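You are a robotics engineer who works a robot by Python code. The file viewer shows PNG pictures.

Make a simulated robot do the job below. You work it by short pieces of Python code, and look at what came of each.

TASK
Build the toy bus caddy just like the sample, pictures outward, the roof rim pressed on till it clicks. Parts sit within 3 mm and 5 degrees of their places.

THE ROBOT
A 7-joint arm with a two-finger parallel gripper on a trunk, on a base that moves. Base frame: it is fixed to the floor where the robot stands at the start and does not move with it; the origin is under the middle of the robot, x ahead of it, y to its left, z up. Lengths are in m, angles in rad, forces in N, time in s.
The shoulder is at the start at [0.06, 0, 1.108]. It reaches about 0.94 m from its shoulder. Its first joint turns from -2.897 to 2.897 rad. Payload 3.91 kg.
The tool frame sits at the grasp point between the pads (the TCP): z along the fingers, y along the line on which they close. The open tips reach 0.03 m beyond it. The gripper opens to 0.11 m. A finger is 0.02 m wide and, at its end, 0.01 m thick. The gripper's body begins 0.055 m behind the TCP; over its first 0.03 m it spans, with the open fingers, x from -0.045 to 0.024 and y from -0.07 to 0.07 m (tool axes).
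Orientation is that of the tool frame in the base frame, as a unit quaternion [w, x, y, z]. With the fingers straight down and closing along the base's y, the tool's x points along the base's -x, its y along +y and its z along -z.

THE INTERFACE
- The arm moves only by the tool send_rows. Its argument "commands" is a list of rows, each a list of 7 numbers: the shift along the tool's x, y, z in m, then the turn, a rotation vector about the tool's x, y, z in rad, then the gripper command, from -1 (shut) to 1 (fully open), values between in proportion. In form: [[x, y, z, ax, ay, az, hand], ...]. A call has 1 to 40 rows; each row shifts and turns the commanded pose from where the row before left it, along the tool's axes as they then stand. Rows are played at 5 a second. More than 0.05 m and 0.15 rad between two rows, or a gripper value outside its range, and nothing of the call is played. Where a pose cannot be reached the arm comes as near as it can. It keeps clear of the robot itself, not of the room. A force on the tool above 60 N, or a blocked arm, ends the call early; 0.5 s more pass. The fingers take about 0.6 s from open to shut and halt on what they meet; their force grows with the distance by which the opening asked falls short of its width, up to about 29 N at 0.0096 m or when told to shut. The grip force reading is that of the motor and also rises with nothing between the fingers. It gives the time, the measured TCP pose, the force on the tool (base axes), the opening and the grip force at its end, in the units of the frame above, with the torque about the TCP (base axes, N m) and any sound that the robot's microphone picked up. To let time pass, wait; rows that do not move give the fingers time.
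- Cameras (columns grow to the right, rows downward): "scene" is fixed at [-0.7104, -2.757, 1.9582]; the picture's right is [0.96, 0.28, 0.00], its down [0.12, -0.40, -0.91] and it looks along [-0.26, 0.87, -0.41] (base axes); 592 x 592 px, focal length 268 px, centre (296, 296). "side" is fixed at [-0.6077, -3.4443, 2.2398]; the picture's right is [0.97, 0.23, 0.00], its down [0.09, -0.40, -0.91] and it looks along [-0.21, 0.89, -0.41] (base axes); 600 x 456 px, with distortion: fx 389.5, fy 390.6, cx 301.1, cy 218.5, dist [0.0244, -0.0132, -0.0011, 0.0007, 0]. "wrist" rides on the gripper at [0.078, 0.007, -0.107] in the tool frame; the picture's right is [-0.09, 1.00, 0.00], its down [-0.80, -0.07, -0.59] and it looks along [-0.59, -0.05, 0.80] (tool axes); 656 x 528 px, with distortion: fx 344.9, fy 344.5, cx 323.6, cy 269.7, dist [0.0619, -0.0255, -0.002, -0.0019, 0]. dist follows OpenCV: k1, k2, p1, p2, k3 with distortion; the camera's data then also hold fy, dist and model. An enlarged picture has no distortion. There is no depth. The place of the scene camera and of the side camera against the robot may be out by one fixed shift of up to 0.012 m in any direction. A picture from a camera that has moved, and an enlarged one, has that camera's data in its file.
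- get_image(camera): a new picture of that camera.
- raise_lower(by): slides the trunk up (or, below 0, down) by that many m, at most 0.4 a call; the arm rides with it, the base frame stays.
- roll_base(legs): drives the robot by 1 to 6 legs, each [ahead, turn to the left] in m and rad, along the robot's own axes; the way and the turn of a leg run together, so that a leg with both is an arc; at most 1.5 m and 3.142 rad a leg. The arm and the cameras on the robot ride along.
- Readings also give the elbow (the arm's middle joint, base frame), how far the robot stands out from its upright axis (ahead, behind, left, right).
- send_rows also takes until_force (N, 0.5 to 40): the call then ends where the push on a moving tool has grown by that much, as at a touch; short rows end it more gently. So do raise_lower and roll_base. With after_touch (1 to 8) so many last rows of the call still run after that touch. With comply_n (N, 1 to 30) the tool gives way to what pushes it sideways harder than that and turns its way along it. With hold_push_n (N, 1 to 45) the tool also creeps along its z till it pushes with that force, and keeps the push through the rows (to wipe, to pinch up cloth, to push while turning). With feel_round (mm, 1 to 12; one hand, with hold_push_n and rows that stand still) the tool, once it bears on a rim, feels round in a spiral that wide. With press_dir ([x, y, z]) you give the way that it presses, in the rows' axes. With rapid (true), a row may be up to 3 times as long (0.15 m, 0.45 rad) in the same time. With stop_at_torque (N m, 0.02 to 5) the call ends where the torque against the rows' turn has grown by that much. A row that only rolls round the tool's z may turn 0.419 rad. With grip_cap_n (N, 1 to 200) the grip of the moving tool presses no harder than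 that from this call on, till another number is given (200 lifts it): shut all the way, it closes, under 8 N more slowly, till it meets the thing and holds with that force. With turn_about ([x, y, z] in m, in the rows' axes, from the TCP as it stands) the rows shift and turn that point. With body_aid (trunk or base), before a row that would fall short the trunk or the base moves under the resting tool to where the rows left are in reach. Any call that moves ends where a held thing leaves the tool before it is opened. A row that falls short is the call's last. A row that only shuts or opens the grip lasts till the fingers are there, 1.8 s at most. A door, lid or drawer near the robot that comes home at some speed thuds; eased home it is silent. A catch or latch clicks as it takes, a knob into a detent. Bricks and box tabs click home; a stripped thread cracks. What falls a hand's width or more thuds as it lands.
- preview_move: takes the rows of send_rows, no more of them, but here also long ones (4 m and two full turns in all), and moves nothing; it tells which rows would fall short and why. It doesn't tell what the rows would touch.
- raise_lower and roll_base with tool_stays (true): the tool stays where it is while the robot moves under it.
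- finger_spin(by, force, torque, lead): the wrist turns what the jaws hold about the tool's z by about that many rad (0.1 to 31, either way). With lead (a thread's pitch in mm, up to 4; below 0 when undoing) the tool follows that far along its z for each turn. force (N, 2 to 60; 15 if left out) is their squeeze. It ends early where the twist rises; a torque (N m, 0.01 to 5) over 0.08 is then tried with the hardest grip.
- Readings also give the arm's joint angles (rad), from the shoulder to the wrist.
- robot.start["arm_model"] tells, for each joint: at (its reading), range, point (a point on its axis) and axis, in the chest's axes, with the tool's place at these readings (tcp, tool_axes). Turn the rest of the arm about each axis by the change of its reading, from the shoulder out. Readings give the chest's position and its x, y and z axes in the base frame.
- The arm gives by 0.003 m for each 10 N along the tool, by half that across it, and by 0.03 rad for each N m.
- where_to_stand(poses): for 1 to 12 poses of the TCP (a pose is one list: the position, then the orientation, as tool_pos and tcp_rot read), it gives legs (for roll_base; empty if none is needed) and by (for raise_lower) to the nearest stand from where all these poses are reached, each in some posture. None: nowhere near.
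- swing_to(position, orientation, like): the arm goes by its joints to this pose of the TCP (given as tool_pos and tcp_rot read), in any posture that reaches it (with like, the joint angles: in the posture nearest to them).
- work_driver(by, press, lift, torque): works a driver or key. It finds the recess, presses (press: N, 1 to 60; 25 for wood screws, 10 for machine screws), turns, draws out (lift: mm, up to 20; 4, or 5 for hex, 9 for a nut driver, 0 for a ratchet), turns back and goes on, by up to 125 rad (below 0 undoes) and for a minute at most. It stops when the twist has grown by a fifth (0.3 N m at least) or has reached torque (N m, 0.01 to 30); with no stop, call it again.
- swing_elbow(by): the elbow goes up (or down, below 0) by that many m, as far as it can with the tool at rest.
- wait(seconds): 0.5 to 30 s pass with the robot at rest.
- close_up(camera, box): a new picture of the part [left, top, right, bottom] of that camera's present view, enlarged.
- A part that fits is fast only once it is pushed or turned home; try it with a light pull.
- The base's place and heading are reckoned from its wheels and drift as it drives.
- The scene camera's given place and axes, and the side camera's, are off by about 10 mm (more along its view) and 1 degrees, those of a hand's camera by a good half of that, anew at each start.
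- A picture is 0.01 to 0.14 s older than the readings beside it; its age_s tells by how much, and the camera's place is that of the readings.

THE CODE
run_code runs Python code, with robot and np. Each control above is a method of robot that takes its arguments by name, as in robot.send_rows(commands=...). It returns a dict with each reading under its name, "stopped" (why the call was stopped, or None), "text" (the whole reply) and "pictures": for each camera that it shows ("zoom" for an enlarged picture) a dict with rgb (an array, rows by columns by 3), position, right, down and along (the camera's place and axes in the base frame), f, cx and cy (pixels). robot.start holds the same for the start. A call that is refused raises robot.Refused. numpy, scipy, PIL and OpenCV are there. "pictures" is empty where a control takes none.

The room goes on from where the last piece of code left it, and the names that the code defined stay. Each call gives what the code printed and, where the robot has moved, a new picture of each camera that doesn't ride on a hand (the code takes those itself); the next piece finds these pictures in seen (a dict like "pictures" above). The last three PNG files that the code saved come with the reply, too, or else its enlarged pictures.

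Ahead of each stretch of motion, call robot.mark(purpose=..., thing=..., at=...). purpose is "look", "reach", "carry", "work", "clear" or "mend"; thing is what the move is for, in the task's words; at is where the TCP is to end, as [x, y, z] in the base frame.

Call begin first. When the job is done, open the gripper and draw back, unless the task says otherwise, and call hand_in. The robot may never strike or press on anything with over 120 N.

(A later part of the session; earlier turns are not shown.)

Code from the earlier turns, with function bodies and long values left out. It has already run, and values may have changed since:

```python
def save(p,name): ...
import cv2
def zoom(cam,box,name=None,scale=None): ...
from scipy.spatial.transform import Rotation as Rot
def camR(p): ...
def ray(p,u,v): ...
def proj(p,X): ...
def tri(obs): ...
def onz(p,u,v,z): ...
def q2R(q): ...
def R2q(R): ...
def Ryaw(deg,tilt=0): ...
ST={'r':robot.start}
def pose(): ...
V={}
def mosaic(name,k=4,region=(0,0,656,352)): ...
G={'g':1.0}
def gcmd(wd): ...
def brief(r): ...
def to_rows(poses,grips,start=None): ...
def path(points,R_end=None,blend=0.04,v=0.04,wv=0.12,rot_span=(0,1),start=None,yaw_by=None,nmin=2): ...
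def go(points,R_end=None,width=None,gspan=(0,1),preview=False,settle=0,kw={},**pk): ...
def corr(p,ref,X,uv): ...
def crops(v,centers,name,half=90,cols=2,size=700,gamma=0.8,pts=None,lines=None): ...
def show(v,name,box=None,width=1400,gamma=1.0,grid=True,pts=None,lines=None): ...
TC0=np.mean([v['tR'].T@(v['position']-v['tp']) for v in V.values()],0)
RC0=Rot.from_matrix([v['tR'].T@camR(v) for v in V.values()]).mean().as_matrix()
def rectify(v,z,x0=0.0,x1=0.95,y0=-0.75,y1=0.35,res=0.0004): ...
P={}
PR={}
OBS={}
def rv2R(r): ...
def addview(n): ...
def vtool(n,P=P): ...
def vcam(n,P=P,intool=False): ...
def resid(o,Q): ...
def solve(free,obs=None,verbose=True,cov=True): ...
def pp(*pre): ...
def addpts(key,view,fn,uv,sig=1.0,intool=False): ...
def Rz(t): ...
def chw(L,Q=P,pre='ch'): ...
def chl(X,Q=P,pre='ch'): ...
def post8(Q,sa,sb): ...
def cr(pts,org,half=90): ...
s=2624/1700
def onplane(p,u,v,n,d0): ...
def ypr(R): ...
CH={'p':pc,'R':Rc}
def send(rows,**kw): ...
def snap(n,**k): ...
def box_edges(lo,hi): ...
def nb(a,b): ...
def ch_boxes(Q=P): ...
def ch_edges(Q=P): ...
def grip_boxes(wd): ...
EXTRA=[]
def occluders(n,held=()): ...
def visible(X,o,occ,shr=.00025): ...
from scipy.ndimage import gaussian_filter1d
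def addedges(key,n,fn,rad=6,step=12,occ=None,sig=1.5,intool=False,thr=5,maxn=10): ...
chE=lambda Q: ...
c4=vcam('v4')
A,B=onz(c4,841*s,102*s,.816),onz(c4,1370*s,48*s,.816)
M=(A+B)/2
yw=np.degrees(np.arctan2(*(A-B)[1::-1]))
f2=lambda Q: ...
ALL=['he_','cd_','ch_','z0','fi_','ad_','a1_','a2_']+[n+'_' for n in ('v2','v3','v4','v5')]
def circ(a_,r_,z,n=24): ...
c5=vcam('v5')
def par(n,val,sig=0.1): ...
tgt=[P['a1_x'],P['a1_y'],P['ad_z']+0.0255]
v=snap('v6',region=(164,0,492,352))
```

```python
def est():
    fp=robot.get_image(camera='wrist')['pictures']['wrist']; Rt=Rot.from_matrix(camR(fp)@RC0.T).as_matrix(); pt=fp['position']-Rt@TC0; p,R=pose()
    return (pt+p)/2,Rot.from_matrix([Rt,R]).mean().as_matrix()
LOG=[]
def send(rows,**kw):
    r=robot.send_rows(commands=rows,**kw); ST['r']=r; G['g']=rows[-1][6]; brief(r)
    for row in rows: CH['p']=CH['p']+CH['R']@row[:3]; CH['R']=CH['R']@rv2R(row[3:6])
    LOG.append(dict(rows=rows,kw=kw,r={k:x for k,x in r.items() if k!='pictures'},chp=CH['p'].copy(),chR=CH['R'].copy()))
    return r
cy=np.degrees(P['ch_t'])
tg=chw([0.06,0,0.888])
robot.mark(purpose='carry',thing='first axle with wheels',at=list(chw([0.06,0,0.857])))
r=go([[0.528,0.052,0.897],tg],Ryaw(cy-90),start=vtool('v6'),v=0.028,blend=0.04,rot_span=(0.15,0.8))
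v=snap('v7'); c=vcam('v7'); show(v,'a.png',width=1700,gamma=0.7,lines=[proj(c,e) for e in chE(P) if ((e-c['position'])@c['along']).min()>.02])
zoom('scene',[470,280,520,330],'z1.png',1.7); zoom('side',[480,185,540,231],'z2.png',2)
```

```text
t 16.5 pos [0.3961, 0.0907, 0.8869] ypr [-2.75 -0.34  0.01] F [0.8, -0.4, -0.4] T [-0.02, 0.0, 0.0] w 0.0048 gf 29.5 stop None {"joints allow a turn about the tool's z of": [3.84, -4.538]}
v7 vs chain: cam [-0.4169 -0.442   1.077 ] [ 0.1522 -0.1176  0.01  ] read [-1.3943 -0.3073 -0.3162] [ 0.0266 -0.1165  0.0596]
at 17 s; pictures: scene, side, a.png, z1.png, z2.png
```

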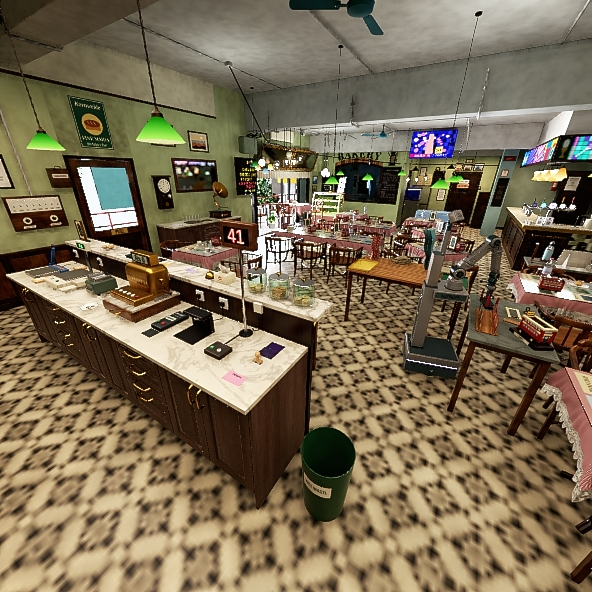

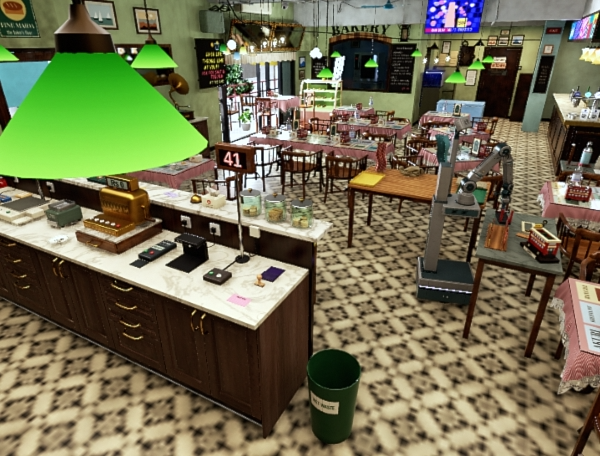

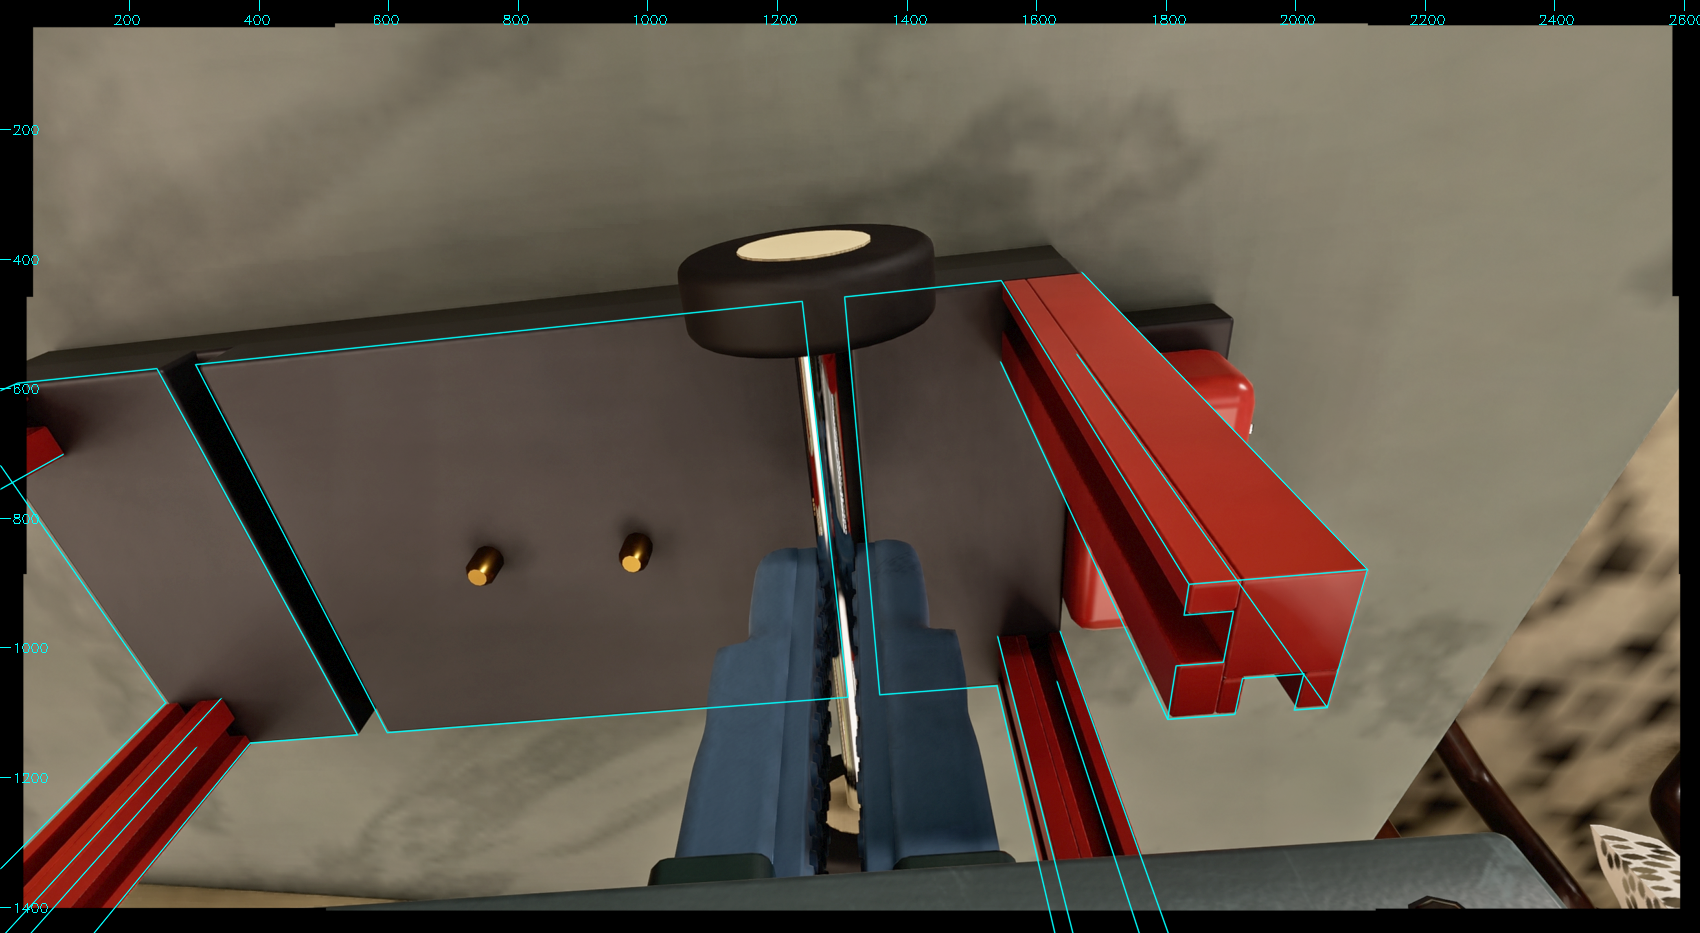

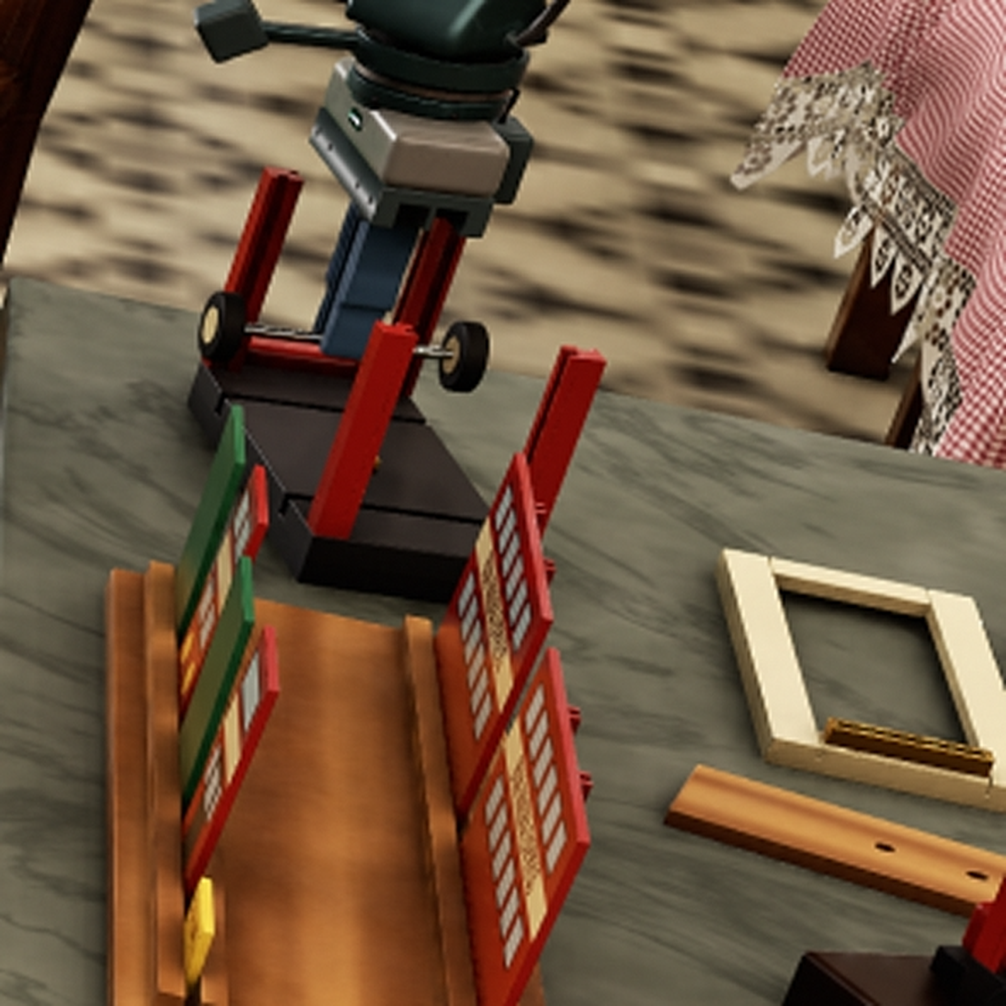

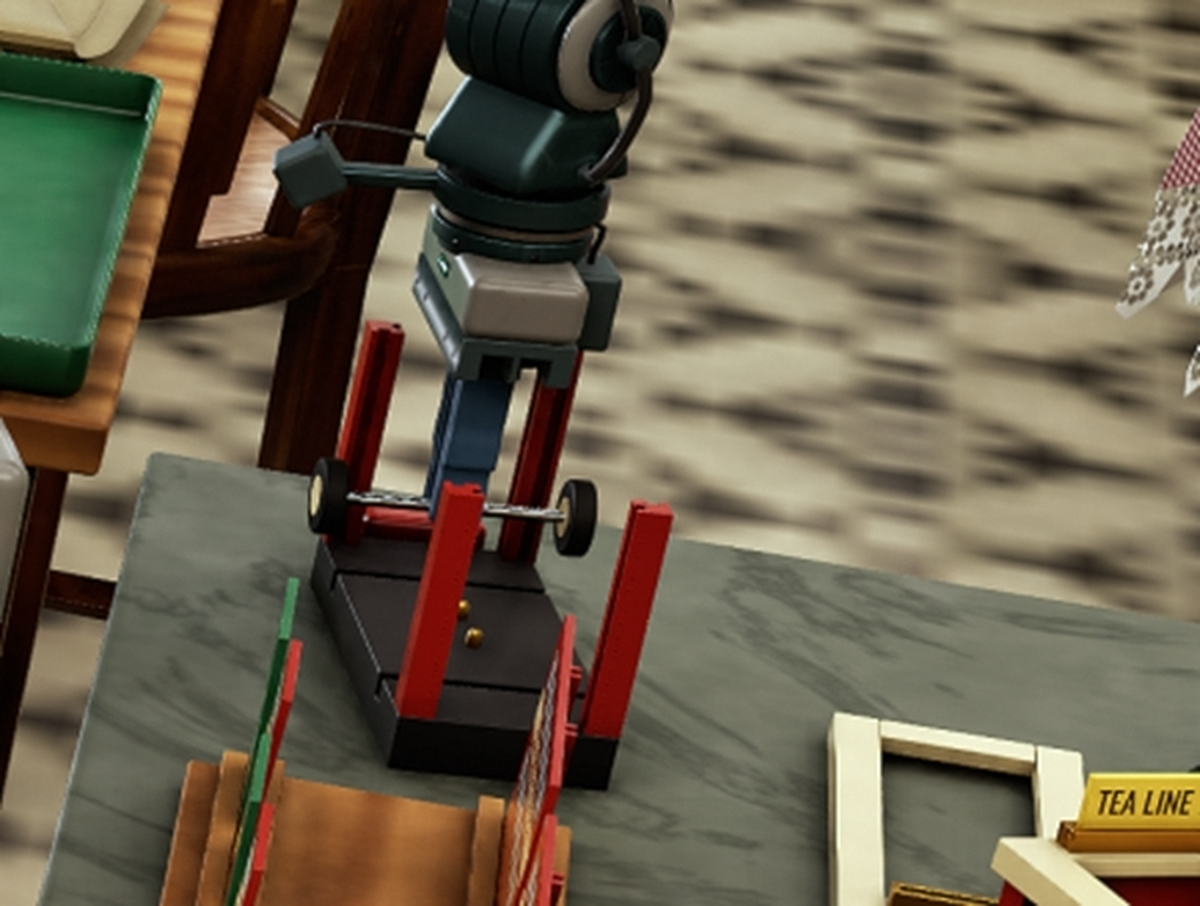

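```python
def segs(Pts): return np.stack([Pts[:-1],Pts[1:]],1)
def scale_sig(key,mm=0.2,base=0.8):
    o=OBS[key]; cam=vcam(o['view'],P,o.get('intool',False)); X=o['fn'](P)[o['idx']].mean(1)
    o['sig']=np.hypot(base,mm*1e-3*cam['f']/((X-cam['position'])@cam['along']))
def fitview(n,held=lambda:(),rads=(12,5)):
    for rad in rads:
        k=addedges(n+'ch',n,chE,rad=rad,occ=occluders(n,held())); scale_sig(n+'ch'); solve([n+'_'],[n+'ch'],verbose=rad==rads[-1])
    pp(n+'_'); p,R=vtool(n); print(k,'tool in chassis',chl(p)*1e3,'ypr',ypr(R)-[np.degrees(P['ch_t']),0,0],'vs chain',(p-V[n]['chp'])*1e3,ypr(R)-ypr(V[n]['chR']))
heldax=lambda n:(lambda:[(*vtool(n),[nb([-.06,-.005,.02],[.06,.005,.03]),nb([.044,-.019,.006],[.06,.019,.044]),nb([-.044,-.019,.006],[-.06,.019,.044])])])
fitview('v7',heldax('v7'))
addpts('v7peg','v7',lambda Q:chw([[-Q['cd_pa'],0,Q['cd_pz']],[Q['cd_pa'],0,Q['cd_pz']]],Q),np.array([(477.5,577),(631.5,564)])*s,1.5)
addedges('v5hub','v5',lambda Q:np.vstack([segs(chw(circ(a_,Q['ad_rh'],Q['ad_z']),Q,'a1')) for a_ in (Q['ad_hi'],-Q['ad_ho'])]),rad=8,occ=[],sig=2); del OBS['v5a1']
for n in ('v2','v3'): scale_sig(n+'ch')
ALL+=['v7_']; solve(ALL); pp('he','v7','cd','ch','z0','ad')
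par('h_x',.0015);par('h_y',0);par('h_z',.0245,.001)
hub=lambda Q:segs(circ(Q['ad_ho']+Q['h_x'],Q['ad_rh'],Q['h_z'])+[0,Q['h_y'],0])
for rad in (12,4): addedges('hub','v7',hub,rad=rad,occ=[],intool=True); solve(['h_'],['hub'])
pp('h_'); crops(V['v7'],[(1240,380),(1950,990)],'a.png',half=170,pts=np.vstack([OBS['hub']['uv'],OBS['v7ch']['uv']])); del OBS['hub']
p,R=vtool('v7'); print(chl(p+R@[P['h_x'],0,P['h_z']])*1e3,chl(p+R@[P['h_x']+P['ad_ho'],P['h_y'],P['h_z']])*1e3)
```

```text
rms px {'v7ch': 1.21}
v7_x=-0.38(0.06)  v7_y=-0.43(0.03)  v7_z=0.66(0.09)  v7_rx=2.33(0.60)  v7_ry=-0.39(0.61)  v7_rz=0.27(0.37)
250 tool in chassis [ 58.7275   2.9094 888.2533] ypr [-90.1472  -0.3605   0.118 ] vs chain [-1.2812 -0.8017  1.0371] [ 0.1042 -0.1334  0.1693]
rms px {'v3posts': 0.44, 'v2posts': 0.46, 'v2base': 0.91, 'v3top': 1.07, 'fing': 0.55, 'v2ch': 0.49, 'v3ch': 0.74, 'v4p': 1.42, 'v4a1': 8.46, 'v2a2': 0.51, 'v4a2': 0.25, 'v5p': 3.72, 'v7ch': 1.04, 'v7peg': 0.7, 'v5hub': 1.86}
he_x=0.79(0.27)  he_y=0.95(0.19)  he_z=0.97(0.65)  he_rx=2.69(0.88)  he_ry=-6.36(0.92)  he_rz=5.98(1.12)  he_f=-1.38(0.76)
v7_x=-0.32(0.25)  v7_y=-0.18(0.24)  v7_z=0.47(0.24)  v7_rx=1.80(0.97)  v7_ry=0.12(0.96)  v7_rz=0.19(0.87)
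cd_La=104.98(0.12)  cd_Lb=43.89(0.05)  cd_c=9.84(0.04)  cd_d=3.96(0.04)  cd_s1=2.88(0.04)  cd_s2=7.95(0.05)  cd_e1=2.80(0.05)  cd_e2=7.96(0.05)  cd_zt=930.92(0.68)  cd_zc=825.51(0.71)  cd_g1=56.33(0.08)  cd_g2=63.86(0.08)  cd_pa=16.02(0.14)  cd_pz=833.86(0.76)  cd_zg=814.11(0.77)
ch_x=396.65(0.29)  ch_y=31.54(0.22)  ch_t=1526.58(1.14)
z0=800.15(0.78)
ad_hi=45.69(0.25)  ad_ho=56.40(0.24)  ad_rh=9.22(0.14)  ad_z=818.01(0.88)
rms px {'hub': 6.25}
rms px {'hub': 2.06}
h_x=0.97(0.16)  h_y=-2.82(0.37)  h_z=24.43(0.96)
[ 58.8845   3.8138 863.6388] [ 56.2075  60.2182 863.3074]
at 17 s; pictures: a.png
```

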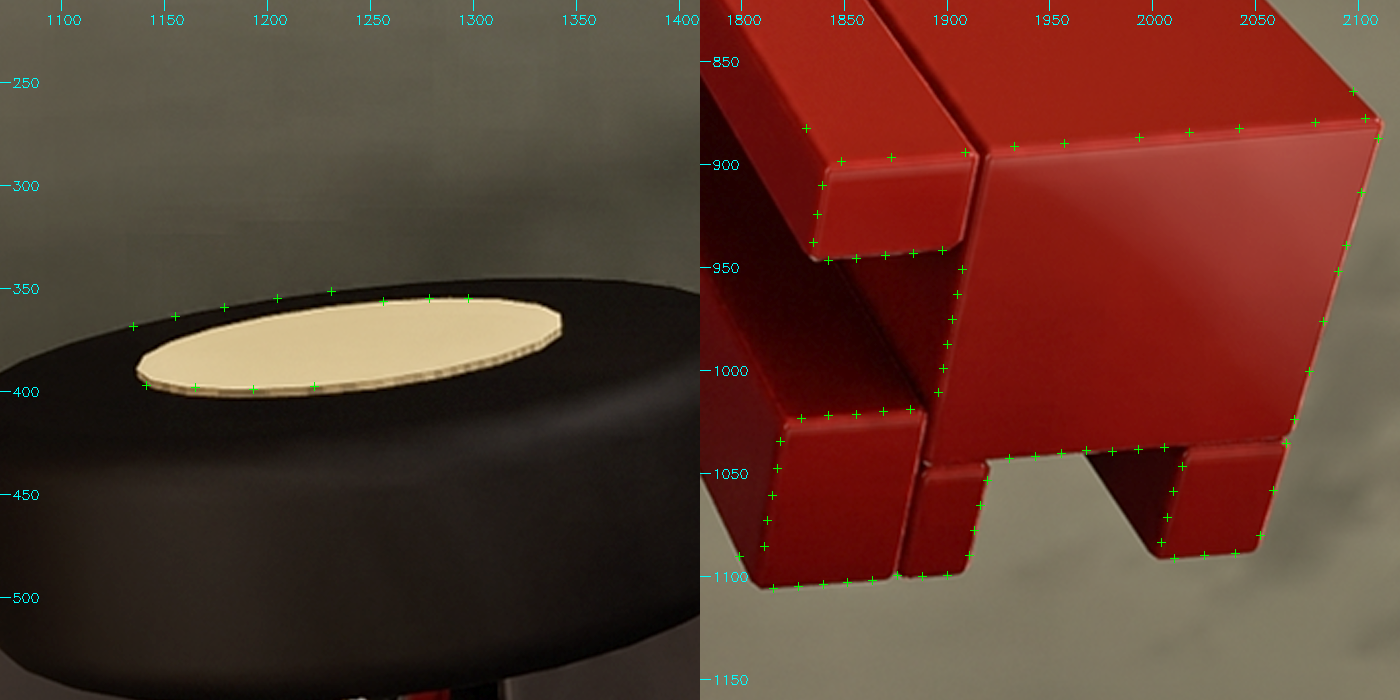

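```python
ct=vcam('v7',P,True); Hh=onz(ct,1239.5,377,.0245); print(Hh,Hh[0]-P['ad_ho'], onz(ct,1137,389,.0245)-onz(ct,1343,365,.0245))
AM=robot.start['arm_model']
def fk(q):
    R=np.eye(3);t=np.zeros(3); J=[]
    for i in range(7):
        ax=np.array(AM['axis'][i]);ax=ax/np.linalg.norm(ax);pt=np.array(AM['point'][i]); Ri=rv2R(ax*(q[i]-AM['at'][i])); J.append((R@ax,R@pt+t))
        t=t+R@(pt-Ri@pt); R=R@Ri
    p=R@AM['tcp']+t
    return p,R@np.array(AM['tool_axes']).T,np.array([np.r_[np.cross(a_,p-b_),a_] for a_,b_ in J]).T
for n in V:
    v=V[n]; p,R,J=fk(v['joints']); p1,R1=vtool(n)
    cp=np.array(v['r']['chest position']) if 'r' in v else np.array([0,-.0004,1.1082])
    print(n,v['joints'],cp,'fk-est',(p+cp-p1)*1e3,ypr(R)-ypr(R1))
    if 'chp' in v:
        e=np.r_[p1-v['chp'],Rot.from_matrix(R1@v['chR'].T).as_rotvec()]; print('    err',e*1e3,'dq',np.linalg.pinv(J)@e*1e3)
```

```text
[0.0569 0.0002 0.0245] 0.0004731578736330358 [-0.0002 -0.0178  0.    ]
v0 [1.674, 0.264, -0.051, 2.039, 0.017, 0.841, -1.735] [ 0.     -0.0004  1.1082] fk-est [-0.1307  0.6811 -0.6683] [0.0228 0.0005 0.1754]
v1 [1.272, 0.209, 0.033, 2.1, -0.007, 0.833, -0.972] [ 0.     -0.0004  1.1082] fk-est [-0.7155  0.5696  0.064 ] [-0.1083  0.0651  0.0464]
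v2 [0.892, 0.176, 0.195, 2.149, -0.047, 0.827, -0.403] [ 0.     -0.0004  1.1082] fk-est [-0.1611  0.0493 -1.0448] [-0.104   0.0556  0.0594]
v3 [0.478, 0.18, 0.518, 2.285, -0.138, 0.705, 0.138] [ 0.     -0.0004  1.1082] fk-est [ 0.8315 -0.5702  0.2063] [-0.0637 -0.1109 -0.0548]
v4 [0.225, 0.88, 0.606, 1.667, -0.658, 0.808, -0.628] [-0.     -0.0003  1.1078] fk-est [0.1797 0.1605 0.0602] [ 0.0751 -0.0117  0.0642]
    err [-0.5249 -0.3747 -0.067  -0.9912  0.9779  2.3245] dq [ 0.5735 -0.4743  0.1345  1.4441 -0.6344  0.6058 -1.7416]
v5 [0.058, 0.696, 0.211, 1.955, -0.274, 0.513, 0.625] [-0.     -0.0002  1.1085] fk-est [ 0.0604 -0.5272 -0.2962] [-0.1543  0.0173  0.0362]
    err [-0.2813  0.754   1.2725  0.0483 -2.5402 -1.3807] dq [-1.8794 -3.9401 -0.3279  2.723   0.5453 -1.4866  2.9001]
v6 [0.037, 0.791, 0.18, 1.936, -0.297, 0.447, 0.625] [ 0.0001 -0.0002  1.1085] fk-est [-1.9091 -0.597   0.4382] [-0.0592  0.0576 -0.0627]
    err [1.6836 0.968  0.224  1.0788 3.9171 4.3893] dq [ 2.1966  3.4043  4.6451 -8.9949  0.879  10.0338 -5.2342]
v7 [-0.103, 0.522, 0.182, 2.363, -0.347, 0.274, 0.642] [ 0.0002 -0.0001  1.1085] fk-est [ 0.7185  0.7795 -0.3256] [ 0.0187  0.0062 -0.0963]
    err [-1.2243 -0.5501  0.8542  2.3069 -1.9499  1.7482] dq [ 3.9255 -4.4445  2.3877  5.8205 -0.0761 -3.9156 -2.9918]
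at 17 s; pictures: none, as the robot has not moved
```

```python
del OBS['v4a1']
def chain(): return CH['p'].copy(),CH['R'].copy()
cy=np.degrees(P['ch_t'])
tg=chw([0.06,-0.0005,0.869])-[0.0005,0.0003,0.0005]
r=go([tg],Ryaw(cy-90.1),start=chain(),v=0.008,kw=dict(until_force=6))
v=snap('v8'); fitview('v8',heldax('v8'),rads=(25,12,5)); print(r['joint angles'])
def overlay(n,name='a.png',extra=(),box=None,ch=True,width=1700):
    c=vcam(n); E=(list(chE(P)) if ch else [])+list(extra)
    show(V[n],name,box=box,width=width,gamma=0.7,lines=[proj(c,e) for e in E if ((np.array(e)-c['position'])@c['along']).min()>.02])
overlay('v8')
```

```text
t 17.8 pos [0.3998, 0.0918, 0.8688] ypr [-2.75 -0.34  0.01] F [0.2, 0.2, -0.5] T [-0.02, 0.02, -0.03] w 0.0048 gf 29.5 stop None {"joints allow a turn about the tool's z of": [3.84, -4.538]}
v8 vs chain: cam [-0.3932  1.4489 -0.1783] [-0.0172 -0.3644 -0.0532] read [0.4983 0.6437 0.3   ] [-0.1164 -0.3436  0.0082]
rms px {'v8ch': 1.28}
v8_x=-1.12(0.06)  v8_y=-0.71(0.03)  v8_z=0.40(0.08)  v8_rx=2.11(0.57)  v8_ry=0.51(0.66)  v8_rz=-0.61(0.38)
243 tool in chassis [ 59.9651   1.072  868.9658] ypr [-90.2023  -0.3193   0.0971] vs chain [-1.072   0.3346  0.4658] [-0.1023 -0.3193  0.0971]
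[-0.14, 0.579, 0.141, 2.353, -0.363, 0.223, 0.661]
at 18 s; pictures: scene, side, a.png
```

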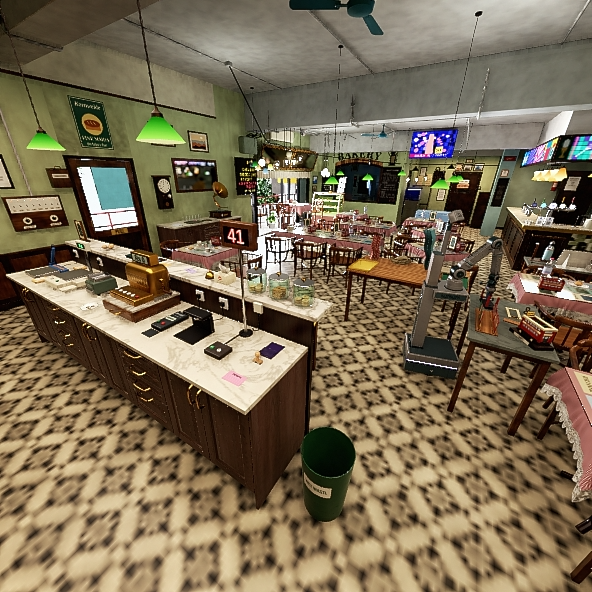

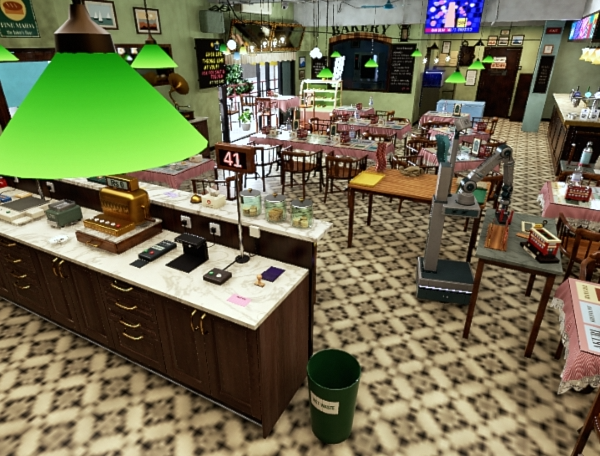

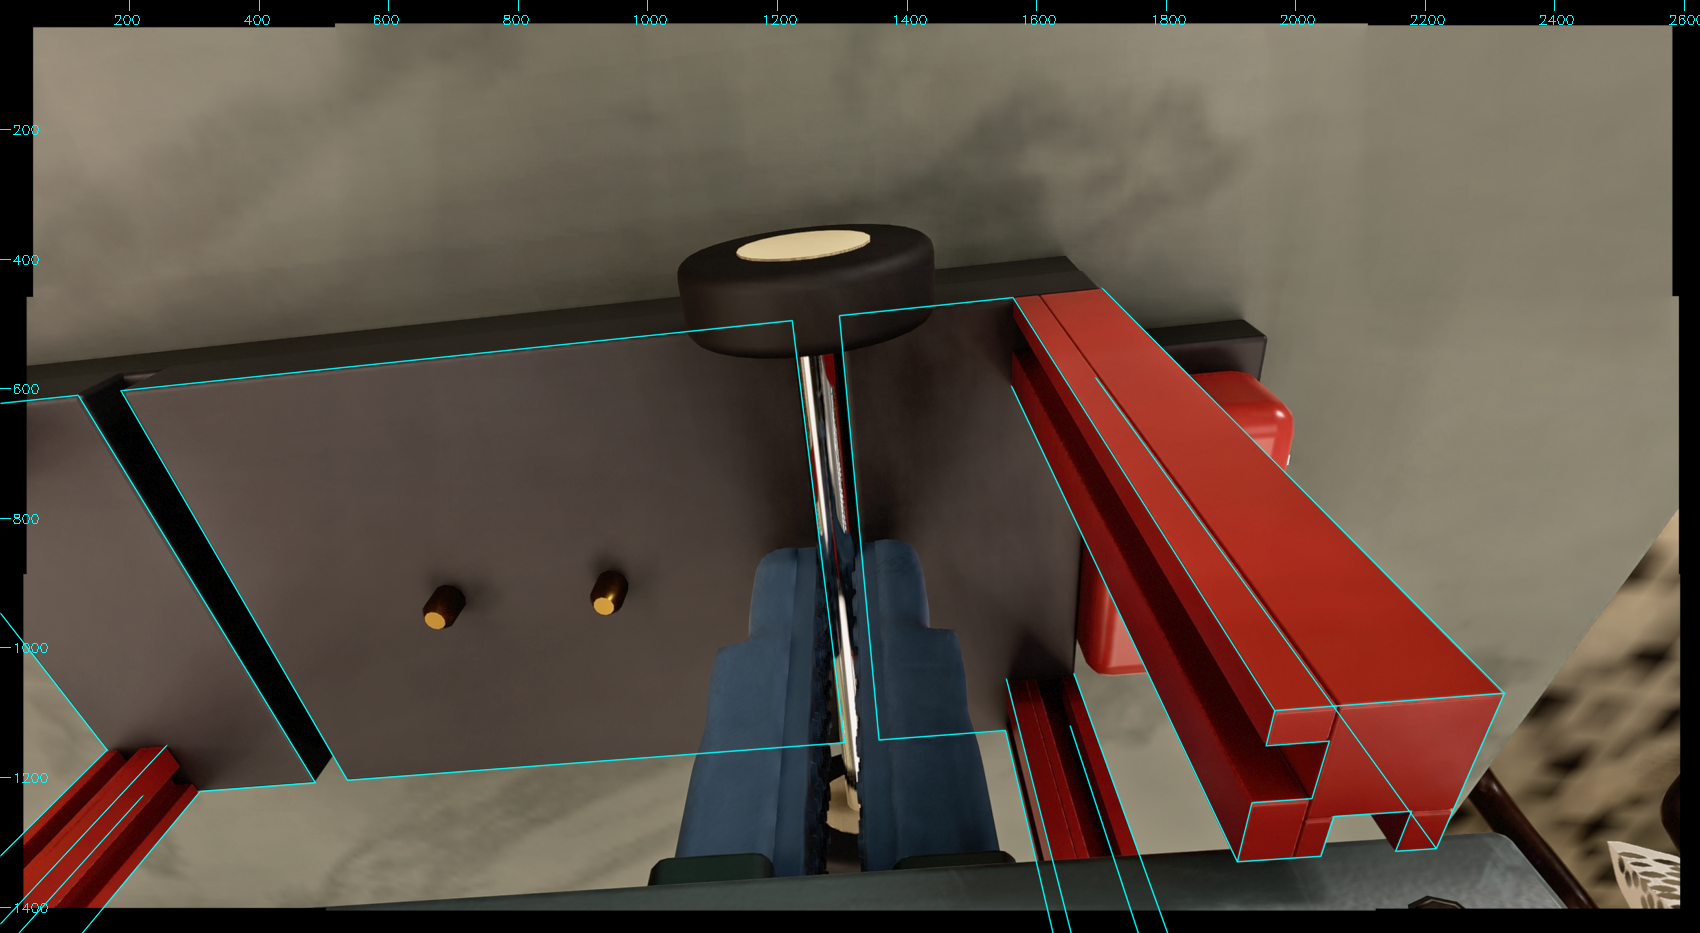

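```python
def rel(n,pt,Rt=None,**k):
    return go([pt] if np.ndim(pt)==1 else pt,Rt,start=vtool(n),**k)
r=rel('v8',[chw([0.06,-0.0004,0.867]),chw([0.06,-0.0004,0.8563])],Ryaw(cy-90),v=0.004,blend=0.001,kw=dict(until_force=4))
v=snap('v9'); fitview('v9',heldax('v9'),rads=(25,12,5)); print(r['joint angles'])
overlay('v9')
```

```text
t 19.1 pos [0.3997, 0.0904, 0.8568] ypr [-2.18  0.22 -0.23] F [-0.3, 0.3, -0.2] T [-0.01, -0.03, -0.03] w 0.0048 gf 29.2 stop None {"joints allow a turn about the tool's z of": [3.84, -4.538]}
v9 vs chain: cam [-0.3387  1.5413  0.5855] [ 0.3319 -0.0802 -0.0908] read [-1.0023 -0.7106  0.9738] [ 0.2541 -0.0949 -0.1374]
rms px {'v9ch': 1.29}
v9_x=-0.34(0.05)  v9_y=-0.32(0.03)  v9_z=0.67(0.08)  v9_rx=2.35(0.66)  v9_ry=-0.49(0.71)  v9_rz=-0.40(0.39)
188 tool in chassis [ 59.7466  -0.3971 857.2776] ypr [-89.6274   0.2093  -0.0746] vs chain [-1.0147  0.0972  1.4514] [ 0.2708 -0.1103  0.0215]
[-0.15, 0.616, 0.127, 2.337, -0.372, 0.209, 0.658]
at 19 s; pictures: scene, side, a.png
```

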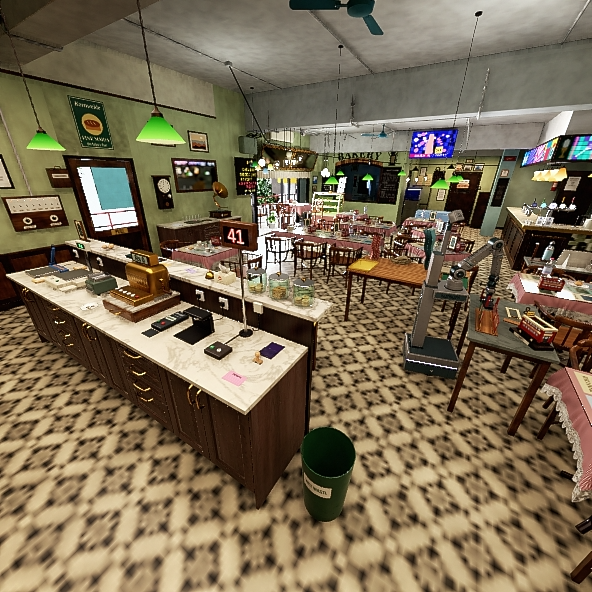

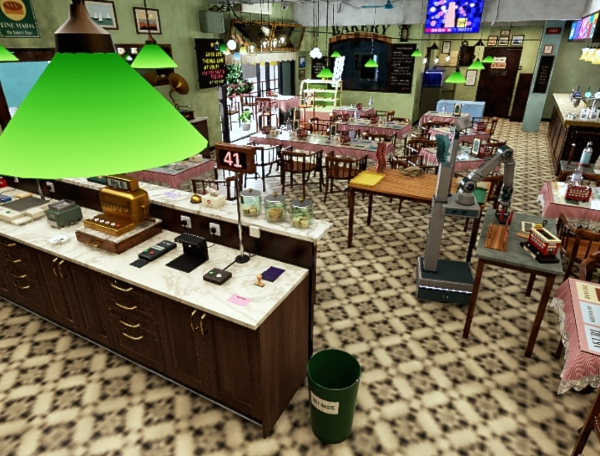

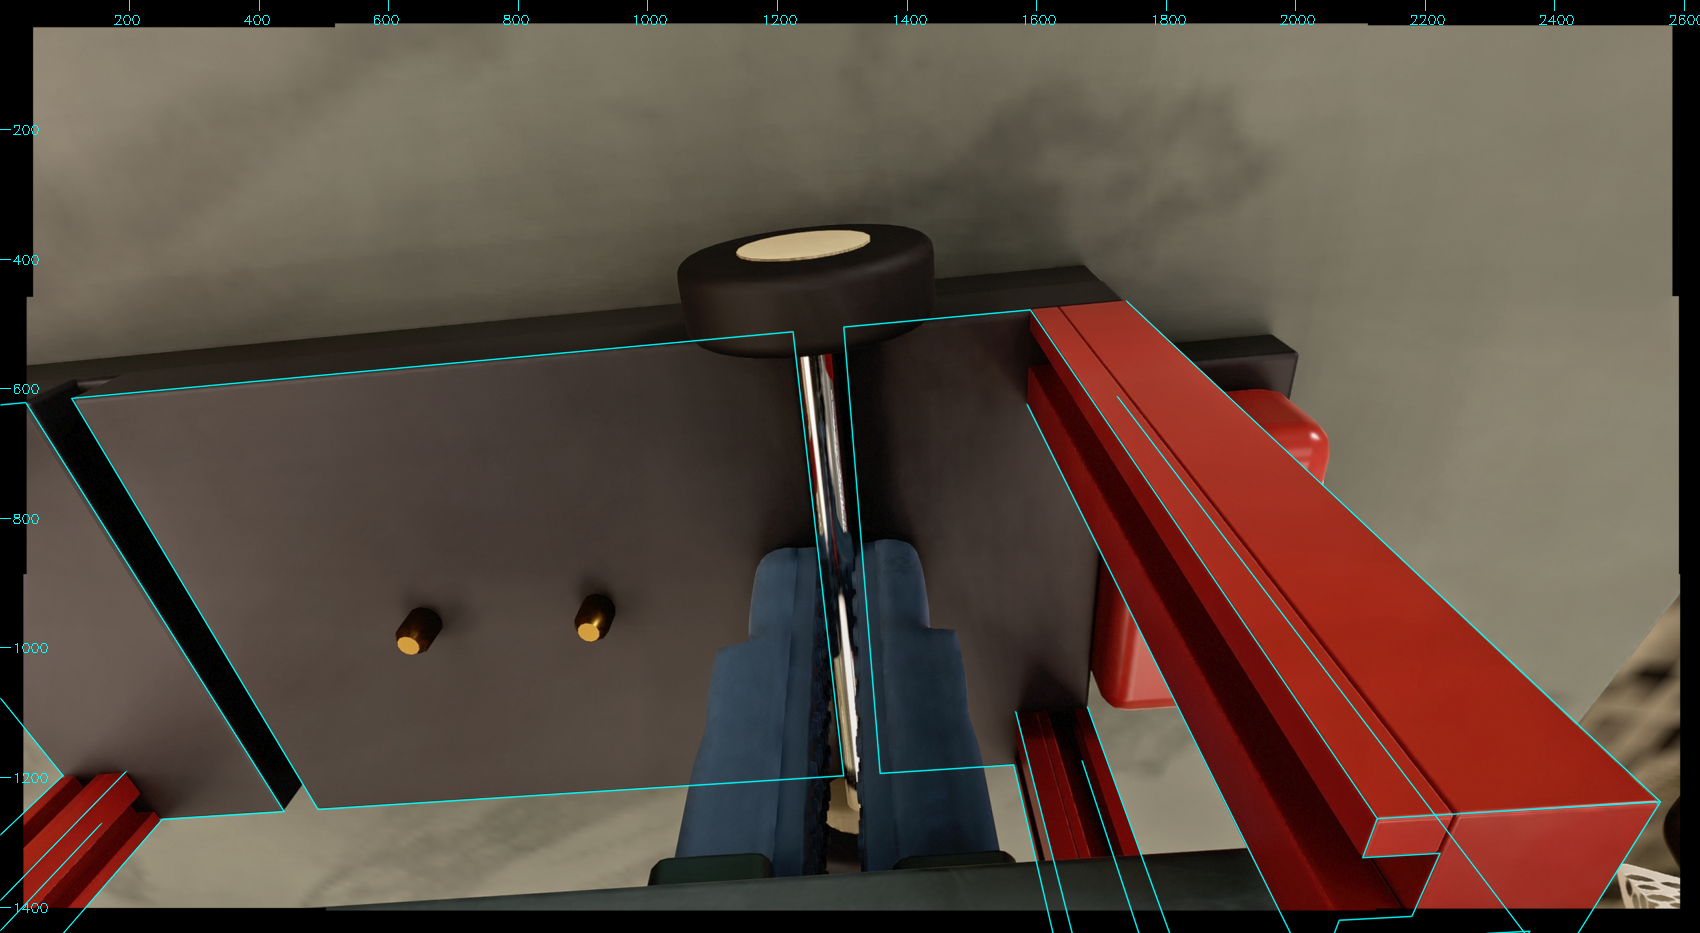

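```python
robot.mark(purpose='clear',thing='first axle with wheels',at=list(chw([0.06,0,0.857])))
r=send([[0,0,0,0,0,0,gcmd(0.014)]])
v=snap('v10',region=(164,0,492,352)); show(v,'a.png',box=(600,0,2000,1440),width=1000,gamma=.6)
c4=vcam('v4'); crops(V['v4'],[(140,420),(120,220)],'b.png',half=100)
zoom('side',[480,185,540,231],'z2.png',2)
print(chl(onz(vcam('v10'),1239.5,377,.818)))
```

```text
t 19.7 pos [0.4, 0.0906, 0.8566] ypr [-2.18  0.11 -0.23] F [0.2, -1.0, 0.1] T [0.01, 0.01, -0.01] w 0.0138 gf 0.1 stop None {'mean force': [0.86, 0.09, -0.15], "joints allow a turn about the tool's z of": [3.84, -4.538]}
v10 vs chain: cam [-0.0245  1.6255  0.3971] [ 0.3313 -0.088  -0.0984] read [-0.7023 -0.5106  0.7738] [ 0.2544 -0.2094 -0.1353]
[0.0592 0.0536 0.818 ]
at 20 s; pictures: scene, side, a.png, b.png, z2.png
```

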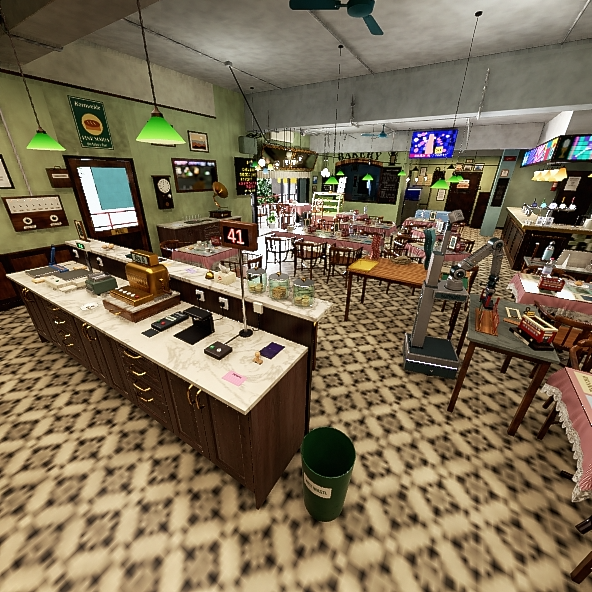

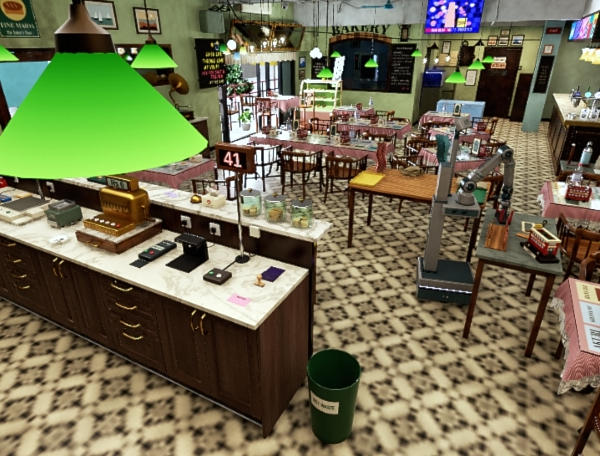

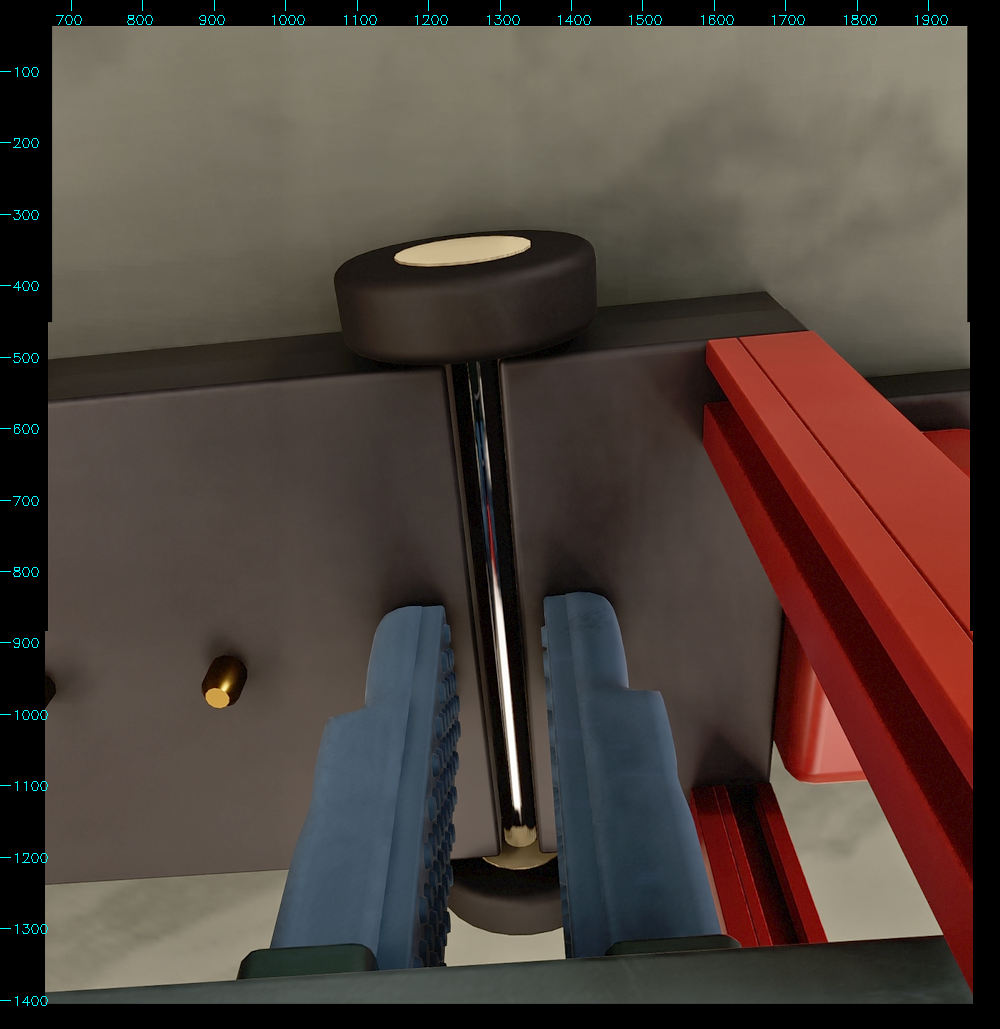

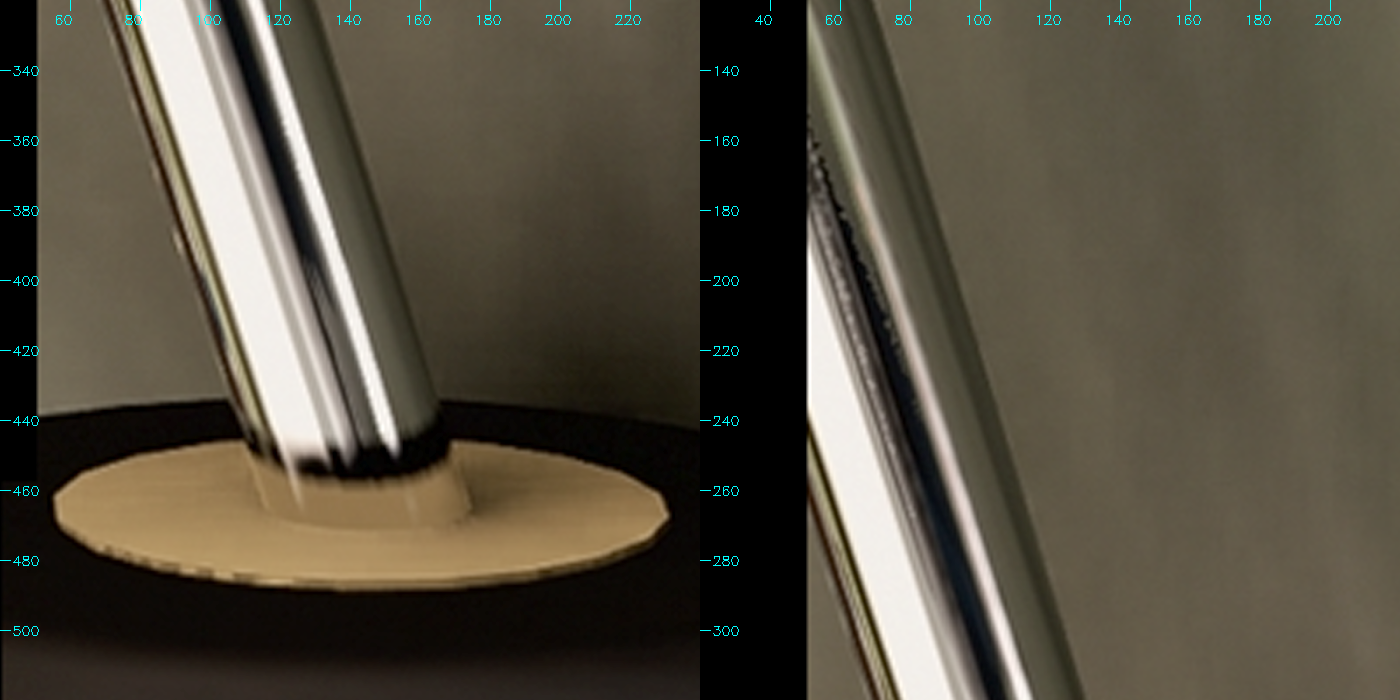

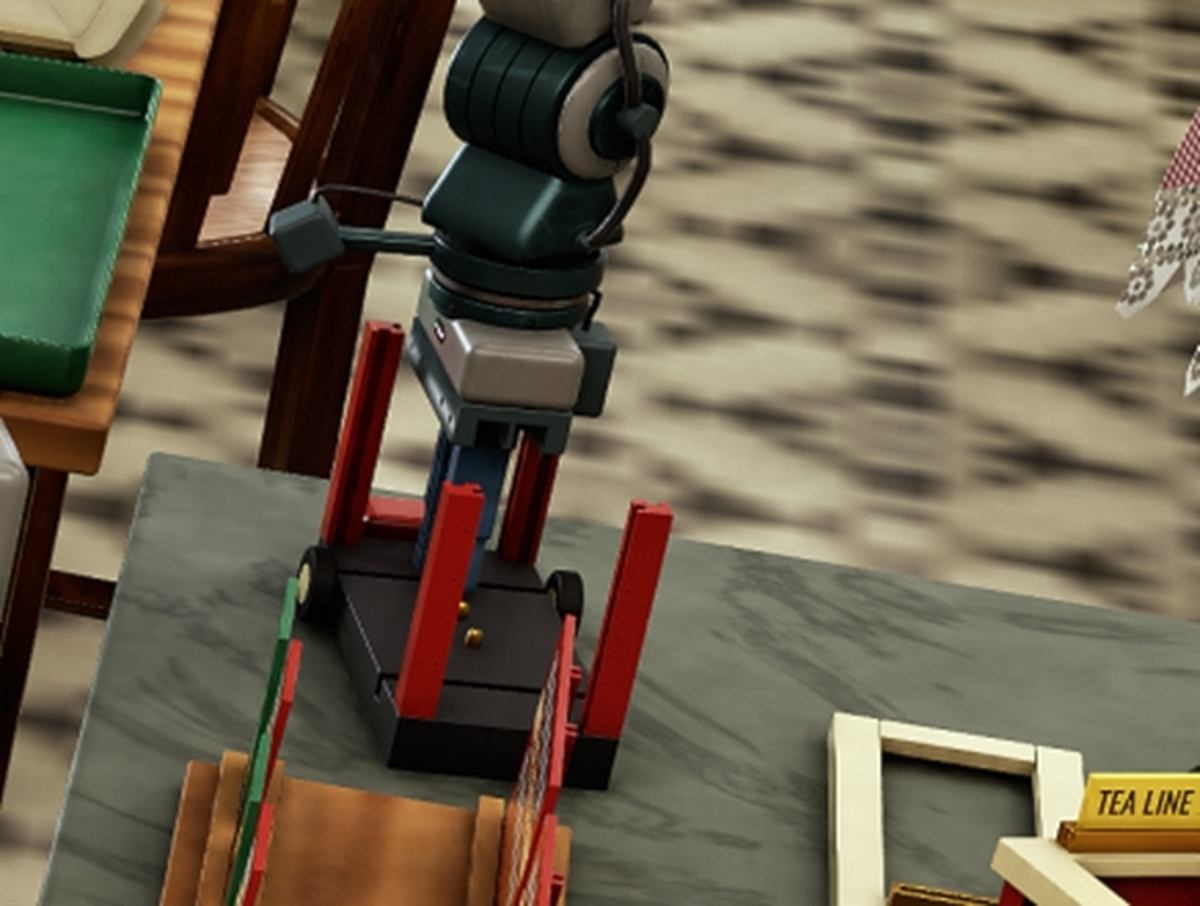

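```python
d=onz(c4,163,433,.818)-onz(c4,70,120,.818); d/=np.linalg.norm(d); yw=np.degrees(np.arctan2(d[1],d[0])); M=onz(c4,143.5,465,.818)-d*P['ad_hi']; print(M,yw)
print('axle1 hub',chl(onz(vcam('v9'),1248,351,.818)))
par('a2_x',M[0]);par('a2_y',M[1]);par('a2_t',np.radians(yw))
robot.mark(purpose='reach',thing='second axle with wheels',at=[M[0],M[1],0.843])
p,R=chain()
r=go([[p[0],p[1],0.925],[M[0]-0.04,M[1]+0.015,0.925],[M[0],M[1],0.882]],Ryaw(yw),start=chain(),blend=[0.035,0.06],rot_span=(0.3,0.95),width=0.03,gspan=(0.5,0.8))
v=snap('v11'); overlay('v11',extra=[chw(circ(a_,P['ad_rh'],P['ad_z']),P,'a2') for a_ in (P['ad_hi'],-P['ad_ho'])])
```

```text
[ 0.7014 -0.0221  0.818 ] 59.83802108619412
axle1 hub [0.0598 0.0562 0.818 ]
t 23.0 pos [0.7017, -0.0219, 0.8817] ypr [60.   -0.21  0.14] F [0.3, 0.1, -0.2] T [-0.04, 0.03, 0.01] w 0.029 gf 0.0 stop None {"joints allow a turn about the tool's z of": [4.538, -2.443]}
v11 vs chain: cam [ 1.1793 -0.0726  0.631 ] [ 0.264  -0.1645  0.0903] read [ 0.2912  0.1876 -0.3   ] [ 0.1632 -0.2138  0.1412]
at 23 s; pictures: scene, side, a.png
```

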